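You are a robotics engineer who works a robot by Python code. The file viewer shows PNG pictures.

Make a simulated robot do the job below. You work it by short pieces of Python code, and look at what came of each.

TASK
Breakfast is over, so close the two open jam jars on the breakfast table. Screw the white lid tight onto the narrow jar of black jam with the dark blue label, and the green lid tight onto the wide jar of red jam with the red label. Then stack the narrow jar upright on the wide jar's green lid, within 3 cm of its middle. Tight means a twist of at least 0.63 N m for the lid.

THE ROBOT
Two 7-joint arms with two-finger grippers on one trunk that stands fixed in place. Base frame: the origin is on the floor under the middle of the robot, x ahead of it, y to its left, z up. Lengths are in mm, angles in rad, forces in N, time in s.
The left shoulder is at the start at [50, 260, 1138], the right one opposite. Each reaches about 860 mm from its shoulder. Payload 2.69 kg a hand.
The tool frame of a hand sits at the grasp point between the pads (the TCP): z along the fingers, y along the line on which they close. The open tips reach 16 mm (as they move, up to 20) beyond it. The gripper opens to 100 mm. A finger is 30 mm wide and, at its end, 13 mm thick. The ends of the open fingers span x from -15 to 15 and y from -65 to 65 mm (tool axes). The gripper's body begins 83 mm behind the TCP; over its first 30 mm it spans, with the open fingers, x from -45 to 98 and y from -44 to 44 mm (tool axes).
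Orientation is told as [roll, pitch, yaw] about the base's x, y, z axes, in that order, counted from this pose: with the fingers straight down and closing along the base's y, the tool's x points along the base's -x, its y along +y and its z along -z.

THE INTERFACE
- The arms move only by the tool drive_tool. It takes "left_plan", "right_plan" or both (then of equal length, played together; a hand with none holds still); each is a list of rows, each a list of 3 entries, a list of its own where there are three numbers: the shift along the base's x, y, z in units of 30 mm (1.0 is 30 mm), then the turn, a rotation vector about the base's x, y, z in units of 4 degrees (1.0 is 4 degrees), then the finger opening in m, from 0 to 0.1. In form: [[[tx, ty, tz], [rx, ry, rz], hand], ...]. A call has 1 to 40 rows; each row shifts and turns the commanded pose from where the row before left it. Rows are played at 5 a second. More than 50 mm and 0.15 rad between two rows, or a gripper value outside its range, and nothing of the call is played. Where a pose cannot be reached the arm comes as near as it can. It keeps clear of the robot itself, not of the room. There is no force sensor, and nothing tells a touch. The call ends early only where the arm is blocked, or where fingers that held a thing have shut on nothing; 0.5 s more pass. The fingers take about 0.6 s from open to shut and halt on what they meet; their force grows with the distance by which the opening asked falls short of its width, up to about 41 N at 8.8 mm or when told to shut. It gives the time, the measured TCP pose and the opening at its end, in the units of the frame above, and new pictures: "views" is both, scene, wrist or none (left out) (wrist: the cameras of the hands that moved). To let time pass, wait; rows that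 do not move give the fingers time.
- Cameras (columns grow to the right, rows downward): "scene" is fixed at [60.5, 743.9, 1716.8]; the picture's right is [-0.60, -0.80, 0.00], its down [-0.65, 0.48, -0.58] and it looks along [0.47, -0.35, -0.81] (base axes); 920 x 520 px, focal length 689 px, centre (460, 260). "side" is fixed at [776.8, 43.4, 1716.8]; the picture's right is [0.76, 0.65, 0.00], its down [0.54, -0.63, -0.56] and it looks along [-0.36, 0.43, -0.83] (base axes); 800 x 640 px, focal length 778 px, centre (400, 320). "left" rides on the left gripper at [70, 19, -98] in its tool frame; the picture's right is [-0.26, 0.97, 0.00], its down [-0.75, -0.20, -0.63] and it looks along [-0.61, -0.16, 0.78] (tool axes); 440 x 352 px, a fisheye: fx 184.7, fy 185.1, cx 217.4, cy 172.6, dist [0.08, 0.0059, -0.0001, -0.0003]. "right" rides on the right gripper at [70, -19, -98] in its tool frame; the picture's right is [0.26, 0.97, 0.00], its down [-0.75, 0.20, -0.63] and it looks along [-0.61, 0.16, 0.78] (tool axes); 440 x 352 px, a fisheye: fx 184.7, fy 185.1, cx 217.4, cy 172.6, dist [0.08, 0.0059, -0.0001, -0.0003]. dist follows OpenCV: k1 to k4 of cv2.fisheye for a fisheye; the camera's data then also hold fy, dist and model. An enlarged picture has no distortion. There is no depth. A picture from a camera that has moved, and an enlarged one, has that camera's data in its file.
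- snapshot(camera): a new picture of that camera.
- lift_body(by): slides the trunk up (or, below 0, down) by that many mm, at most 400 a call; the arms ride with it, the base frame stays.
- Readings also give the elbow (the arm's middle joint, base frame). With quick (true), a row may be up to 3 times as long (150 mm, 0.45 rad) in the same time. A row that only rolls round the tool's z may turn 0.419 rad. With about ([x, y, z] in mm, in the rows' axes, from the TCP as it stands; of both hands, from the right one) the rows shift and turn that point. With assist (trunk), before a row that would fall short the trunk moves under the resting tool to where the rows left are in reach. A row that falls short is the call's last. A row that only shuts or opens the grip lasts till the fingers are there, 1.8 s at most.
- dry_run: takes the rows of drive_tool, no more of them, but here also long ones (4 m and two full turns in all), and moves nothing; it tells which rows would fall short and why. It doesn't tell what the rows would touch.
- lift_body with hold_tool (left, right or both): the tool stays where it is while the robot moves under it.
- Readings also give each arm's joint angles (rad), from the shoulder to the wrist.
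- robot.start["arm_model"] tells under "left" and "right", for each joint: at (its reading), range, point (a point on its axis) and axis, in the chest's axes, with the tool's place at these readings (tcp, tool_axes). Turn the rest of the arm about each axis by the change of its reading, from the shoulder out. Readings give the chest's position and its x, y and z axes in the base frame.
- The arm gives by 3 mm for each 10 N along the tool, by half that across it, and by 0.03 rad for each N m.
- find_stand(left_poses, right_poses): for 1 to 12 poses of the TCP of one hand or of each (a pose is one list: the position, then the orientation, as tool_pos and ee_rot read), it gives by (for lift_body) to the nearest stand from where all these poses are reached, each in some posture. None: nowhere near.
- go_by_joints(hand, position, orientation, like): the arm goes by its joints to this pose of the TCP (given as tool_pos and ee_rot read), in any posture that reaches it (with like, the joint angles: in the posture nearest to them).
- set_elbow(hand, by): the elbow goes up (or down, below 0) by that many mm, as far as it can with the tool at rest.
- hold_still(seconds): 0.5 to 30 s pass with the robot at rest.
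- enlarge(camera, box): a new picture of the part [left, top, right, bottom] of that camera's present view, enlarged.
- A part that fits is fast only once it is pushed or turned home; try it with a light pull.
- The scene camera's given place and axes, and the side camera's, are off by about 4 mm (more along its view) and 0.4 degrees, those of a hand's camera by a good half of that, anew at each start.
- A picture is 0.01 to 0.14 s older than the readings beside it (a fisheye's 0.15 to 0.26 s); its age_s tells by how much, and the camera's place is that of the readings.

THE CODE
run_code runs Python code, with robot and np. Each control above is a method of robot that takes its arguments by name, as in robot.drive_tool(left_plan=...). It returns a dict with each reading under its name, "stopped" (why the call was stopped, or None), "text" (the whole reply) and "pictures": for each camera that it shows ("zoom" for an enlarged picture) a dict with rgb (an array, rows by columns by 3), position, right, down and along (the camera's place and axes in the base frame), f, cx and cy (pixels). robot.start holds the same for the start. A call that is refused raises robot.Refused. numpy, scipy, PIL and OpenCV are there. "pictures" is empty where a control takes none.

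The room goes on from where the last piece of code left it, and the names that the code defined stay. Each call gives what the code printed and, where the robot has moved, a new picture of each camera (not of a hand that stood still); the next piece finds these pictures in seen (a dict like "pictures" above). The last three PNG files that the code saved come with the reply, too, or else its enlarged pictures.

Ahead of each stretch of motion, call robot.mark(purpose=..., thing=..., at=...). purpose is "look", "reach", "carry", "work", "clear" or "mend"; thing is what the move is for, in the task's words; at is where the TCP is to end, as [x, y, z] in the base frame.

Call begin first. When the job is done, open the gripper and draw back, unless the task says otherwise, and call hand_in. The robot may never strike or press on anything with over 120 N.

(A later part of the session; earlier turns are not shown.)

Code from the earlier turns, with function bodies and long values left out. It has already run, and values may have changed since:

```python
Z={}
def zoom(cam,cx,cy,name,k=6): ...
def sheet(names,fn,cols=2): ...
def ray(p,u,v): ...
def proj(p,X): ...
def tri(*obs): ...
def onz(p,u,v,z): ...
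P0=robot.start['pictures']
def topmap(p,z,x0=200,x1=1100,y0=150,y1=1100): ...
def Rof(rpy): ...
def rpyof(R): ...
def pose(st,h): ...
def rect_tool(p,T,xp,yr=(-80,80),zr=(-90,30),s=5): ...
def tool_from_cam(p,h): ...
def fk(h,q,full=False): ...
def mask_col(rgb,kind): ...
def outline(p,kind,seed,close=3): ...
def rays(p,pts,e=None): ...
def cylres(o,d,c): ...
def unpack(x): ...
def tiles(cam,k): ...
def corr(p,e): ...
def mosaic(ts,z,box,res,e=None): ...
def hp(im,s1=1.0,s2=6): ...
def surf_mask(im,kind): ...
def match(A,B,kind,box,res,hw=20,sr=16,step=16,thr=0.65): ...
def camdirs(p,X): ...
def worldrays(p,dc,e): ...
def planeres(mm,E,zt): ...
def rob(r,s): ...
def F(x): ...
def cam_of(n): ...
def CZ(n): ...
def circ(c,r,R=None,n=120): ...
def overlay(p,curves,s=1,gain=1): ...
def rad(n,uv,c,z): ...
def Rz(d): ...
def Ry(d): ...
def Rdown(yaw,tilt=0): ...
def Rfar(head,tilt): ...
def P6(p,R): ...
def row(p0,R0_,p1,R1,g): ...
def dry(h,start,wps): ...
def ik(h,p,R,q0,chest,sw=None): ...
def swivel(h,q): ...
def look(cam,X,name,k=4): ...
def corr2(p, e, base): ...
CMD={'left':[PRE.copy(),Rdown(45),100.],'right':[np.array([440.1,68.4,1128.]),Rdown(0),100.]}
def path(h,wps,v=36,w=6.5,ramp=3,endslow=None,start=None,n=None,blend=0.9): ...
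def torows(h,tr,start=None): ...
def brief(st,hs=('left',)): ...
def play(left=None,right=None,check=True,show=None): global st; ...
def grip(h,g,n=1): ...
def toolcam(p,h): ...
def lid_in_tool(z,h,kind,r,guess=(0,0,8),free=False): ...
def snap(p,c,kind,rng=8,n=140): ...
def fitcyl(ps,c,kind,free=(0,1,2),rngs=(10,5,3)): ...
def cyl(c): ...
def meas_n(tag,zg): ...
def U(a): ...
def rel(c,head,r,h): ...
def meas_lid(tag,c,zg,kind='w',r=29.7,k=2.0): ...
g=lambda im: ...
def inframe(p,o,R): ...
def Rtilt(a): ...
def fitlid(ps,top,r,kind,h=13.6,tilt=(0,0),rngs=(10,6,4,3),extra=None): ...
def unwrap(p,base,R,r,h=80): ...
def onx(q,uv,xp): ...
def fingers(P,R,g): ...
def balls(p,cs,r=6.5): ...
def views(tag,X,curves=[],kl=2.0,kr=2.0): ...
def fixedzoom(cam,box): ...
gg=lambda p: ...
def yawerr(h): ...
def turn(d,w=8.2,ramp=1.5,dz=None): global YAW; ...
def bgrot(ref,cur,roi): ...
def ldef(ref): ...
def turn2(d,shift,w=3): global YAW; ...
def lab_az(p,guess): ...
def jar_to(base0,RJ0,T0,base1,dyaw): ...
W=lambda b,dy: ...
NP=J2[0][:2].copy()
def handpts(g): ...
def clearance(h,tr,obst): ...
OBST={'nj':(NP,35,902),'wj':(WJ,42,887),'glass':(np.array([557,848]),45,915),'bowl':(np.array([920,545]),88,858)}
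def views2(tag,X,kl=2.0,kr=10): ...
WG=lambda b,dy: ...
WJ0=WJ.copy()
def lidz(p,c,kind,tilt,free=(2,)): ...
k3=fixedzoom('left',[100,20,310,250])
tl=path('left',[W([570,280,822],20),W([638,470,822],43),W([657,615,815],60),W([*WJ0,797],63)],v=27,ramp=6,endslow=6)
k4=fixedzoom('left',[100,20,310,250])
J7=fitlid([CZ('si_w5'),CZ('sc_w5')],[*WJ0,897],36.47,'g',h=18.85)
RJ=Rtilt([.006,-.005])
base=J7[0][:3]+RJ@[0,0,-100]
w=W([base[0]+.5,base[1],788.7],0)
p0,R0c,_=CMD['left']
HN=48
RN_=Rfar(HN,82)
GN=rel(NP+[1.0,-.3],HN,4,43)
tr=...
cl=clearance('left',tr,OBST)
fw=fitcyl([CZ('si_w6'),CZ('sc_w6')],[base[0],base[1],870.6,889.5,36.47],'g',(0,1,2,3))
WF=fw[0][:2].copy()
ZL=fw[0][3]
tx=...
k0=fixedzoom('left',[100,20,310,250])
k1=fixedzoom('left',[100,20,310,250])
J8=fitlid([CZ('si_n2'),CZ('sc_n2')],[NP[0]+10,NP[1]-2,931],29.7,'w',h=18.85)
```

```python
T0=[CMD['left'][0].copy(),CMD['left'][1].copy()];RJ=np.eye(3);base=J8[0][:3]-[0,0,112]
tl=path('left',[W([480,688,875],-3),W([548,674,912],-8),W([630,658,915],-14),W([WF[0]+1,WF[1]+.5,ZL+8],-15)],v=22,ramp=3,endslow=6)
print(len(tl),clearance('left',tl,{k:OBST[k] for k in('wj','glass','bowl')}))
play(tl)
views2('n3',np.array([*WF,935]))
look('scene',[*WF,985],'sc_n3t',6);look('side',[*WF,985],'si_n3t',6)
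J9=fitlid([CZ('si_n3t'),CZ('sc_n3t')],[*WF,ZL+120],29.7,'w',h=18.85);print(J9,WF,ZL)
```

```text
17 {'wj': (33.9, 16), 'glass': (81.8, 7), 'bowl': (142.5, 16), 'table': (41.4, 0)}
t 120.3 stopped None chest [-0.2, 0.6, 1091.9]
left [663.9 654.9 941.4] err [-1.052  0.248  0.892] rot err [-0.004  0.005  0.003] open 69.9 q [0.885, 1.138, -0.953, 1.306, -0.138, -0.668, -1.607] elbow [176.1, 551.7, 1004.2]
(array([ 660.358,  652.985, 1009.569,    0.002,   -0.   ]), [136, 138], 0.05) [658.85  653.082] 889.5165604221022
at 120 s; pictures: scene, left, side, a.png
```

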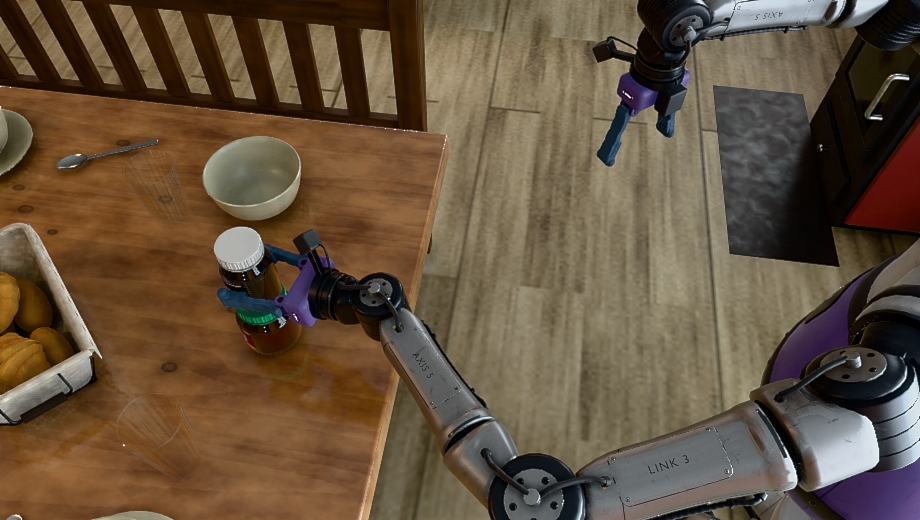

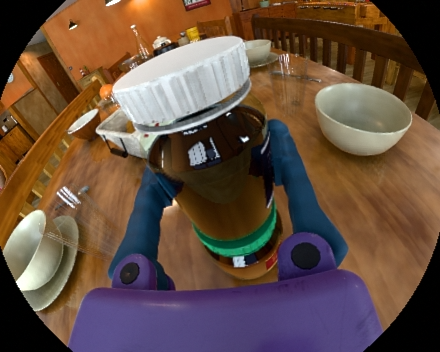

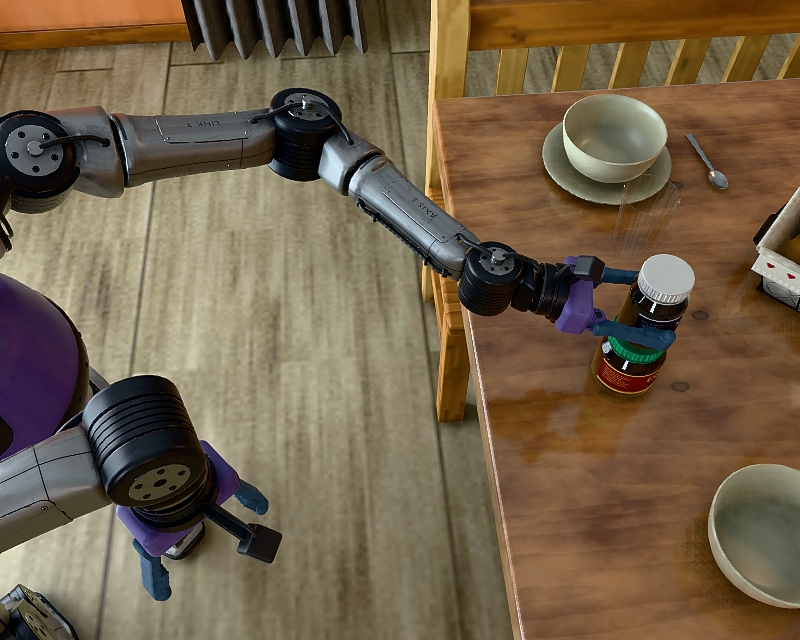

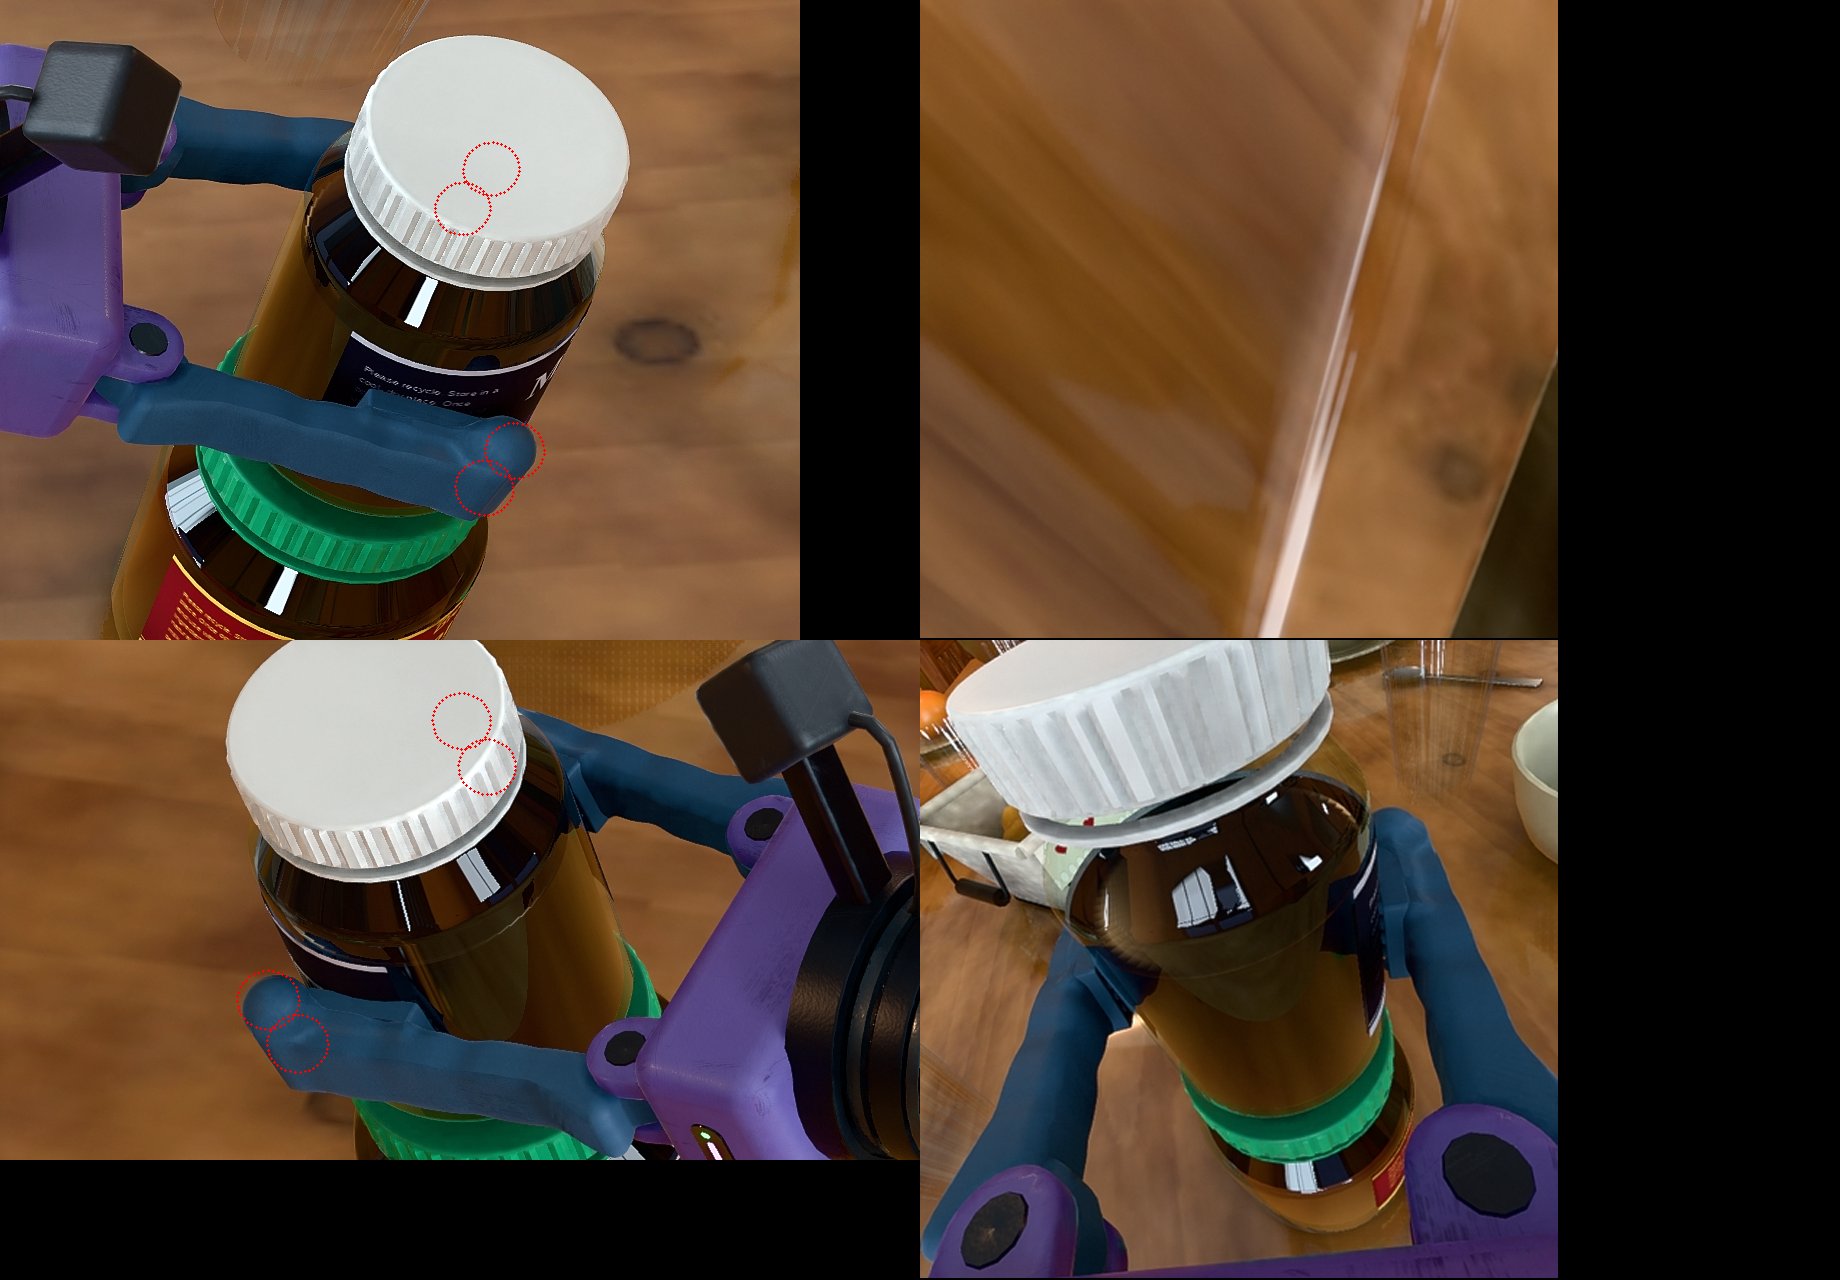

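```python
T0=[CMD['left'][0].copy(),CMD['left'][1].copy()];RJ=np.eye(3);base=J9[0][:3]-[0,0,112]
w=W([WF[0],WF[1],ZL-0.8],0)
play(path('left',[w],v=3.5,ramp=1.5))
end=w[0]-135*U(33)+[0,0,15]
robot.mark(purpose='clear',thing='narrow jar',at=[float(v) for v in end])
o_=grip('left',100)
play(o_+path('left',[(end,w[1],100)],v=22,ramp=4,start=o_[0]),show=('left','right'))
look('scene',[*WF,985],'sc_f1',6);look('side',[*WF,985],'si_f1',6);look('scene',[*WF,900],'sc_f2',3.5);look('side',[*WF,900],'si_f2',3.8);look('left',[*WF,905],'l_f2',2.2)
Jf=fitlid([CZ('si_f1'),CZ('sc_f1')],[*WF,ZL+112],29.7,'w',h=18.8);print(Jf,'off',np.linalg.norm(Jf[0][:2]-WF))
print(fitcyl([CZ('si_f1'),CZ('sc_f1')],[*Jf[0][:2],Jf[0][2]-18.8,Jf[0][2],29.7],'w',(0,1,2,3),rngs=(4,3,2)))
sheet(['si_f2',overlay(Z['l_f2'],[],1.45),'sc_f2'],'a.png')
d=[]
for c in('scene','side'):
    now=robot.snapshot(camera=c)['pictures'][c]['rgb'];d.append(np.clip(128+2*(now.astype(int)-P0[c]['rgb']),0,255).astype(np.uint8))
sheet(d,'b.png')
```

```text
t 121.4 stopped None chest [-0.4, 0.4, 1091.9]
left [663.2 653.9 934.1] err [-0.243 -0.849  2.444] rot err [-0.002  0.002  0.004] open 69.9 q [0.867, 1.134, -0.949, 1.3, -0.164, -0.665, -1.58] elbow [175.0, 552.6, 1000.0]
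t 125.2 stopped None chest [-0.6, 0.2, 1091.9]
left [550.7 579.5 948.1] err [ 0.477 -1.723  1.444] rot err [-0.001  0.002  0.005] open 99.5 q [0.656, 1.456, -0.951, 1.915, -0.173, -1.014, -1.374] elbow [91.3, 587.9, 1057.0]
right [ 491.2  105.  1019.7] err [ 1.2  0.  -0.3] rot err [-0.004  0.     0.001] open 95.7 q [1.923, -0.171, -1.67, 1.023, -1.194, 1.62, 1.271] elbow [352.5, -181.5, 1203.3]
(array([ 658.607,  653.407, 1002.896,    0.004,   -0.006]), [136, 139], 0.05) off 0.4059108935953373
(array([ 658.679,  653.466,  984.008, 1002.952,   29.7  ]), [134, 138], 0.05)
at 125 s; pictures: scene, left, side, a.png, b.png
```

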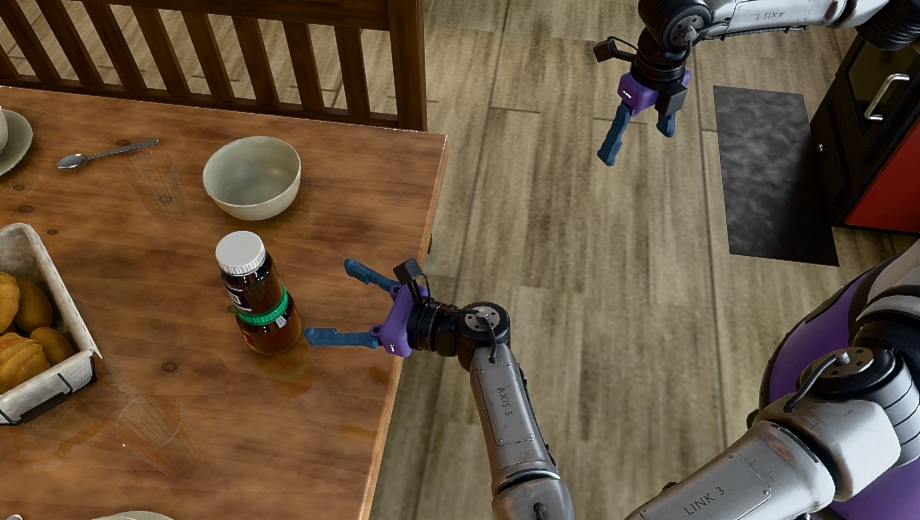

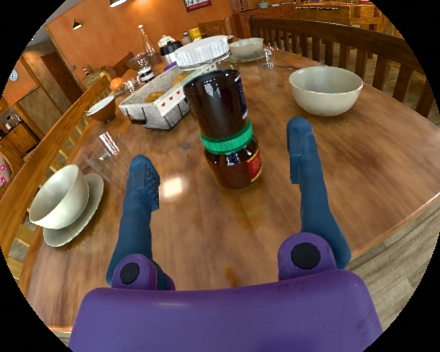

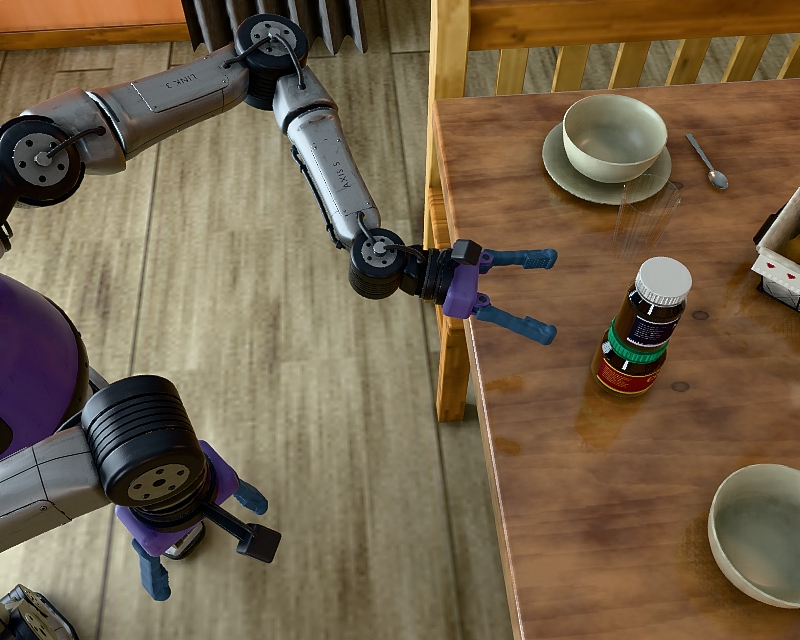

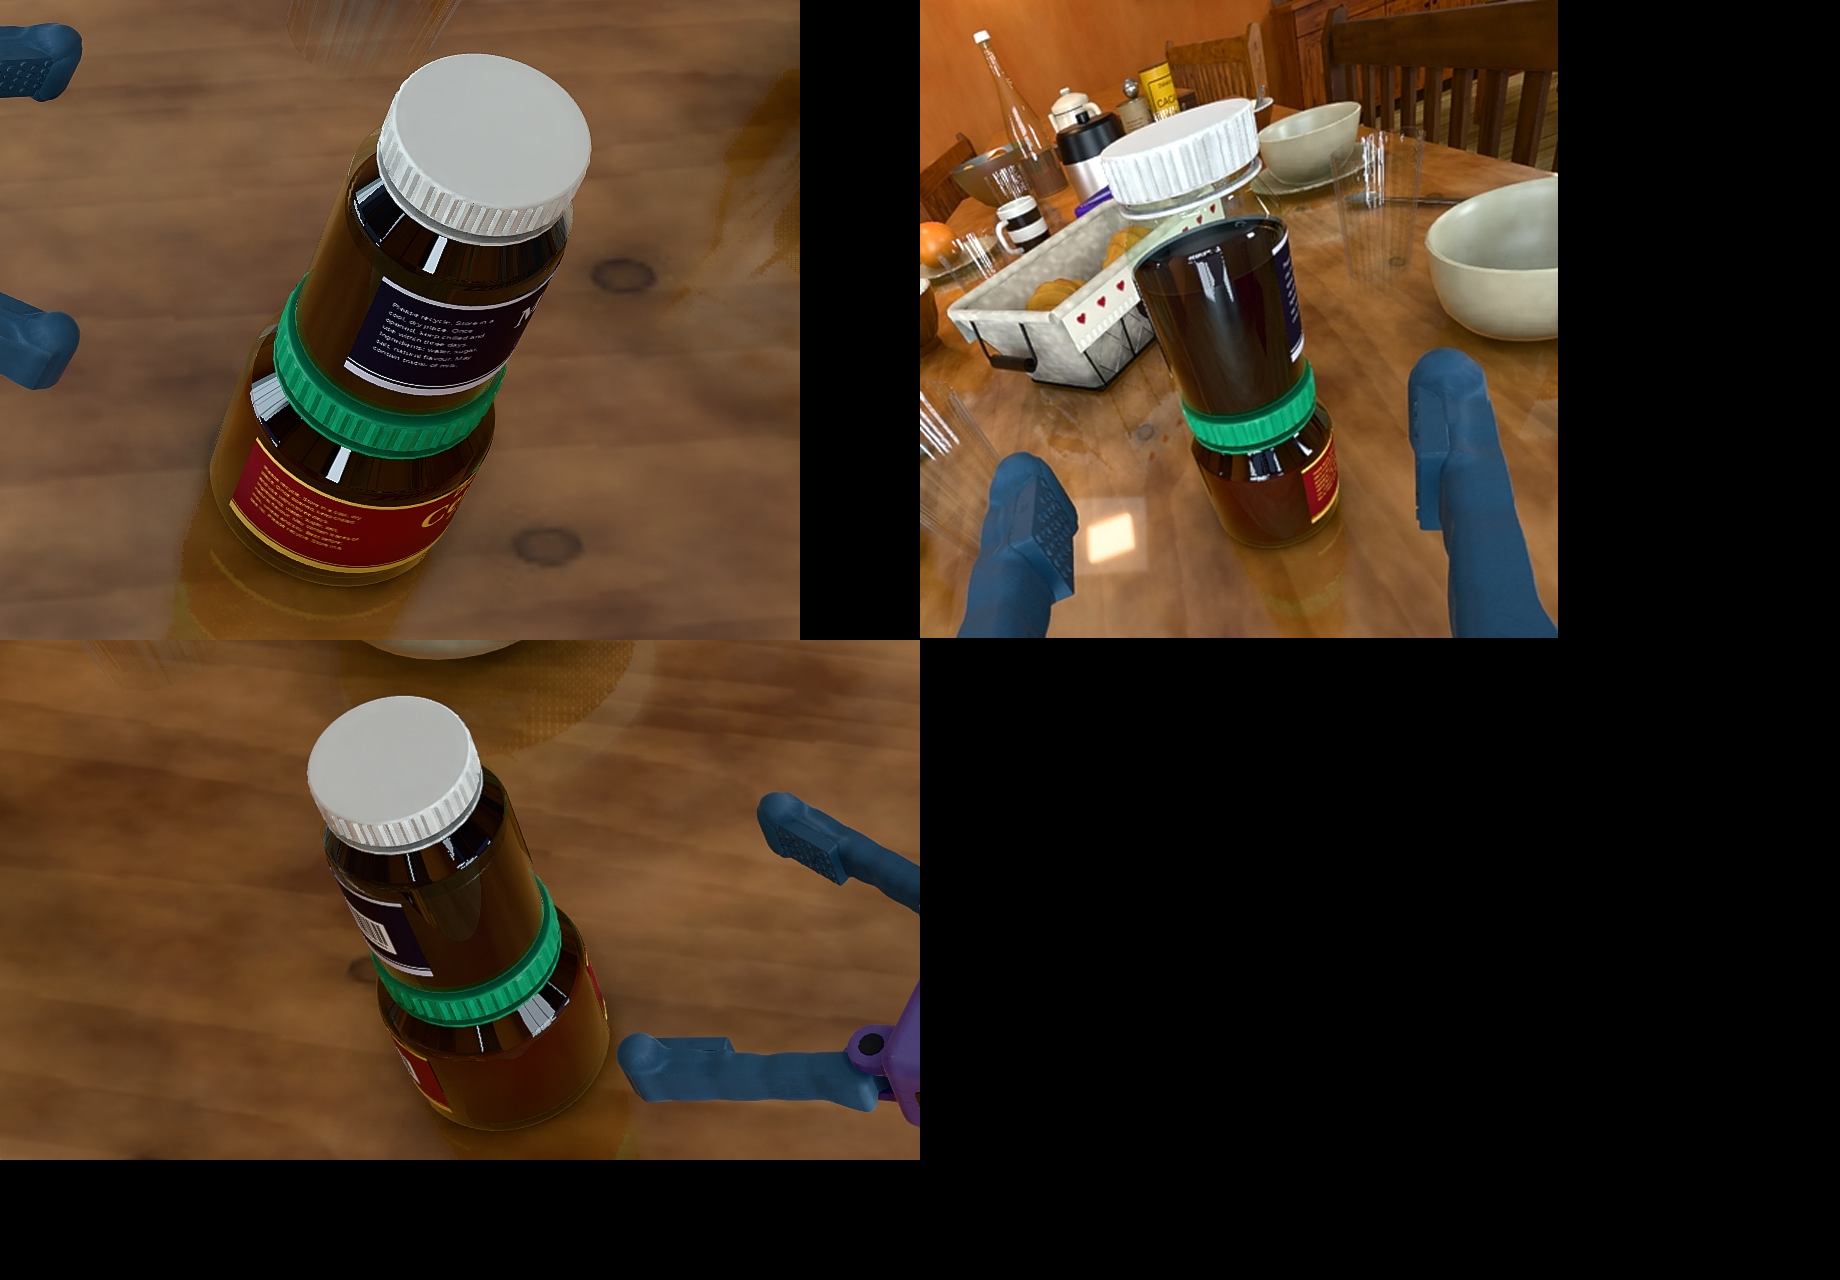

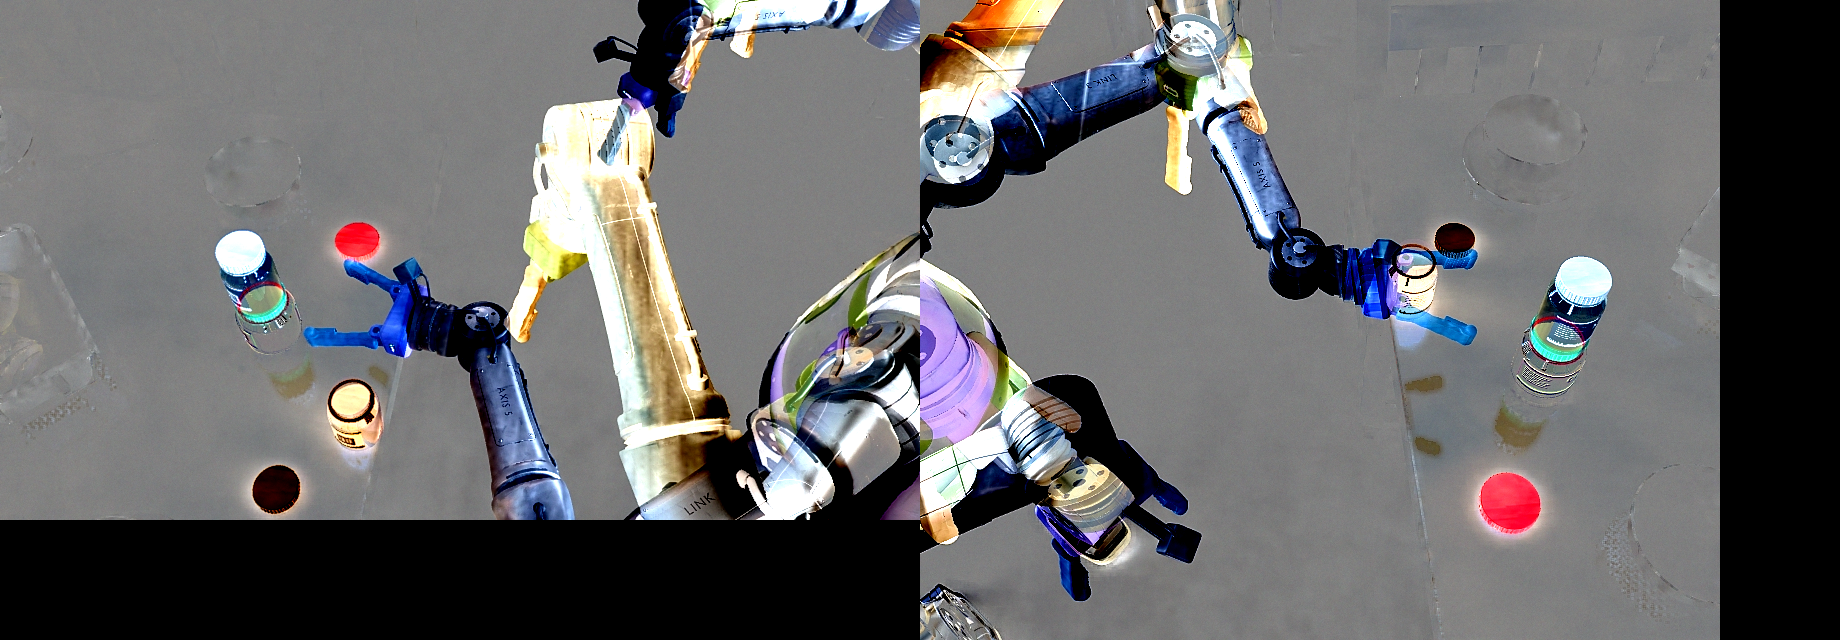

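Request:
hand_in()

```text
Handed in.
```

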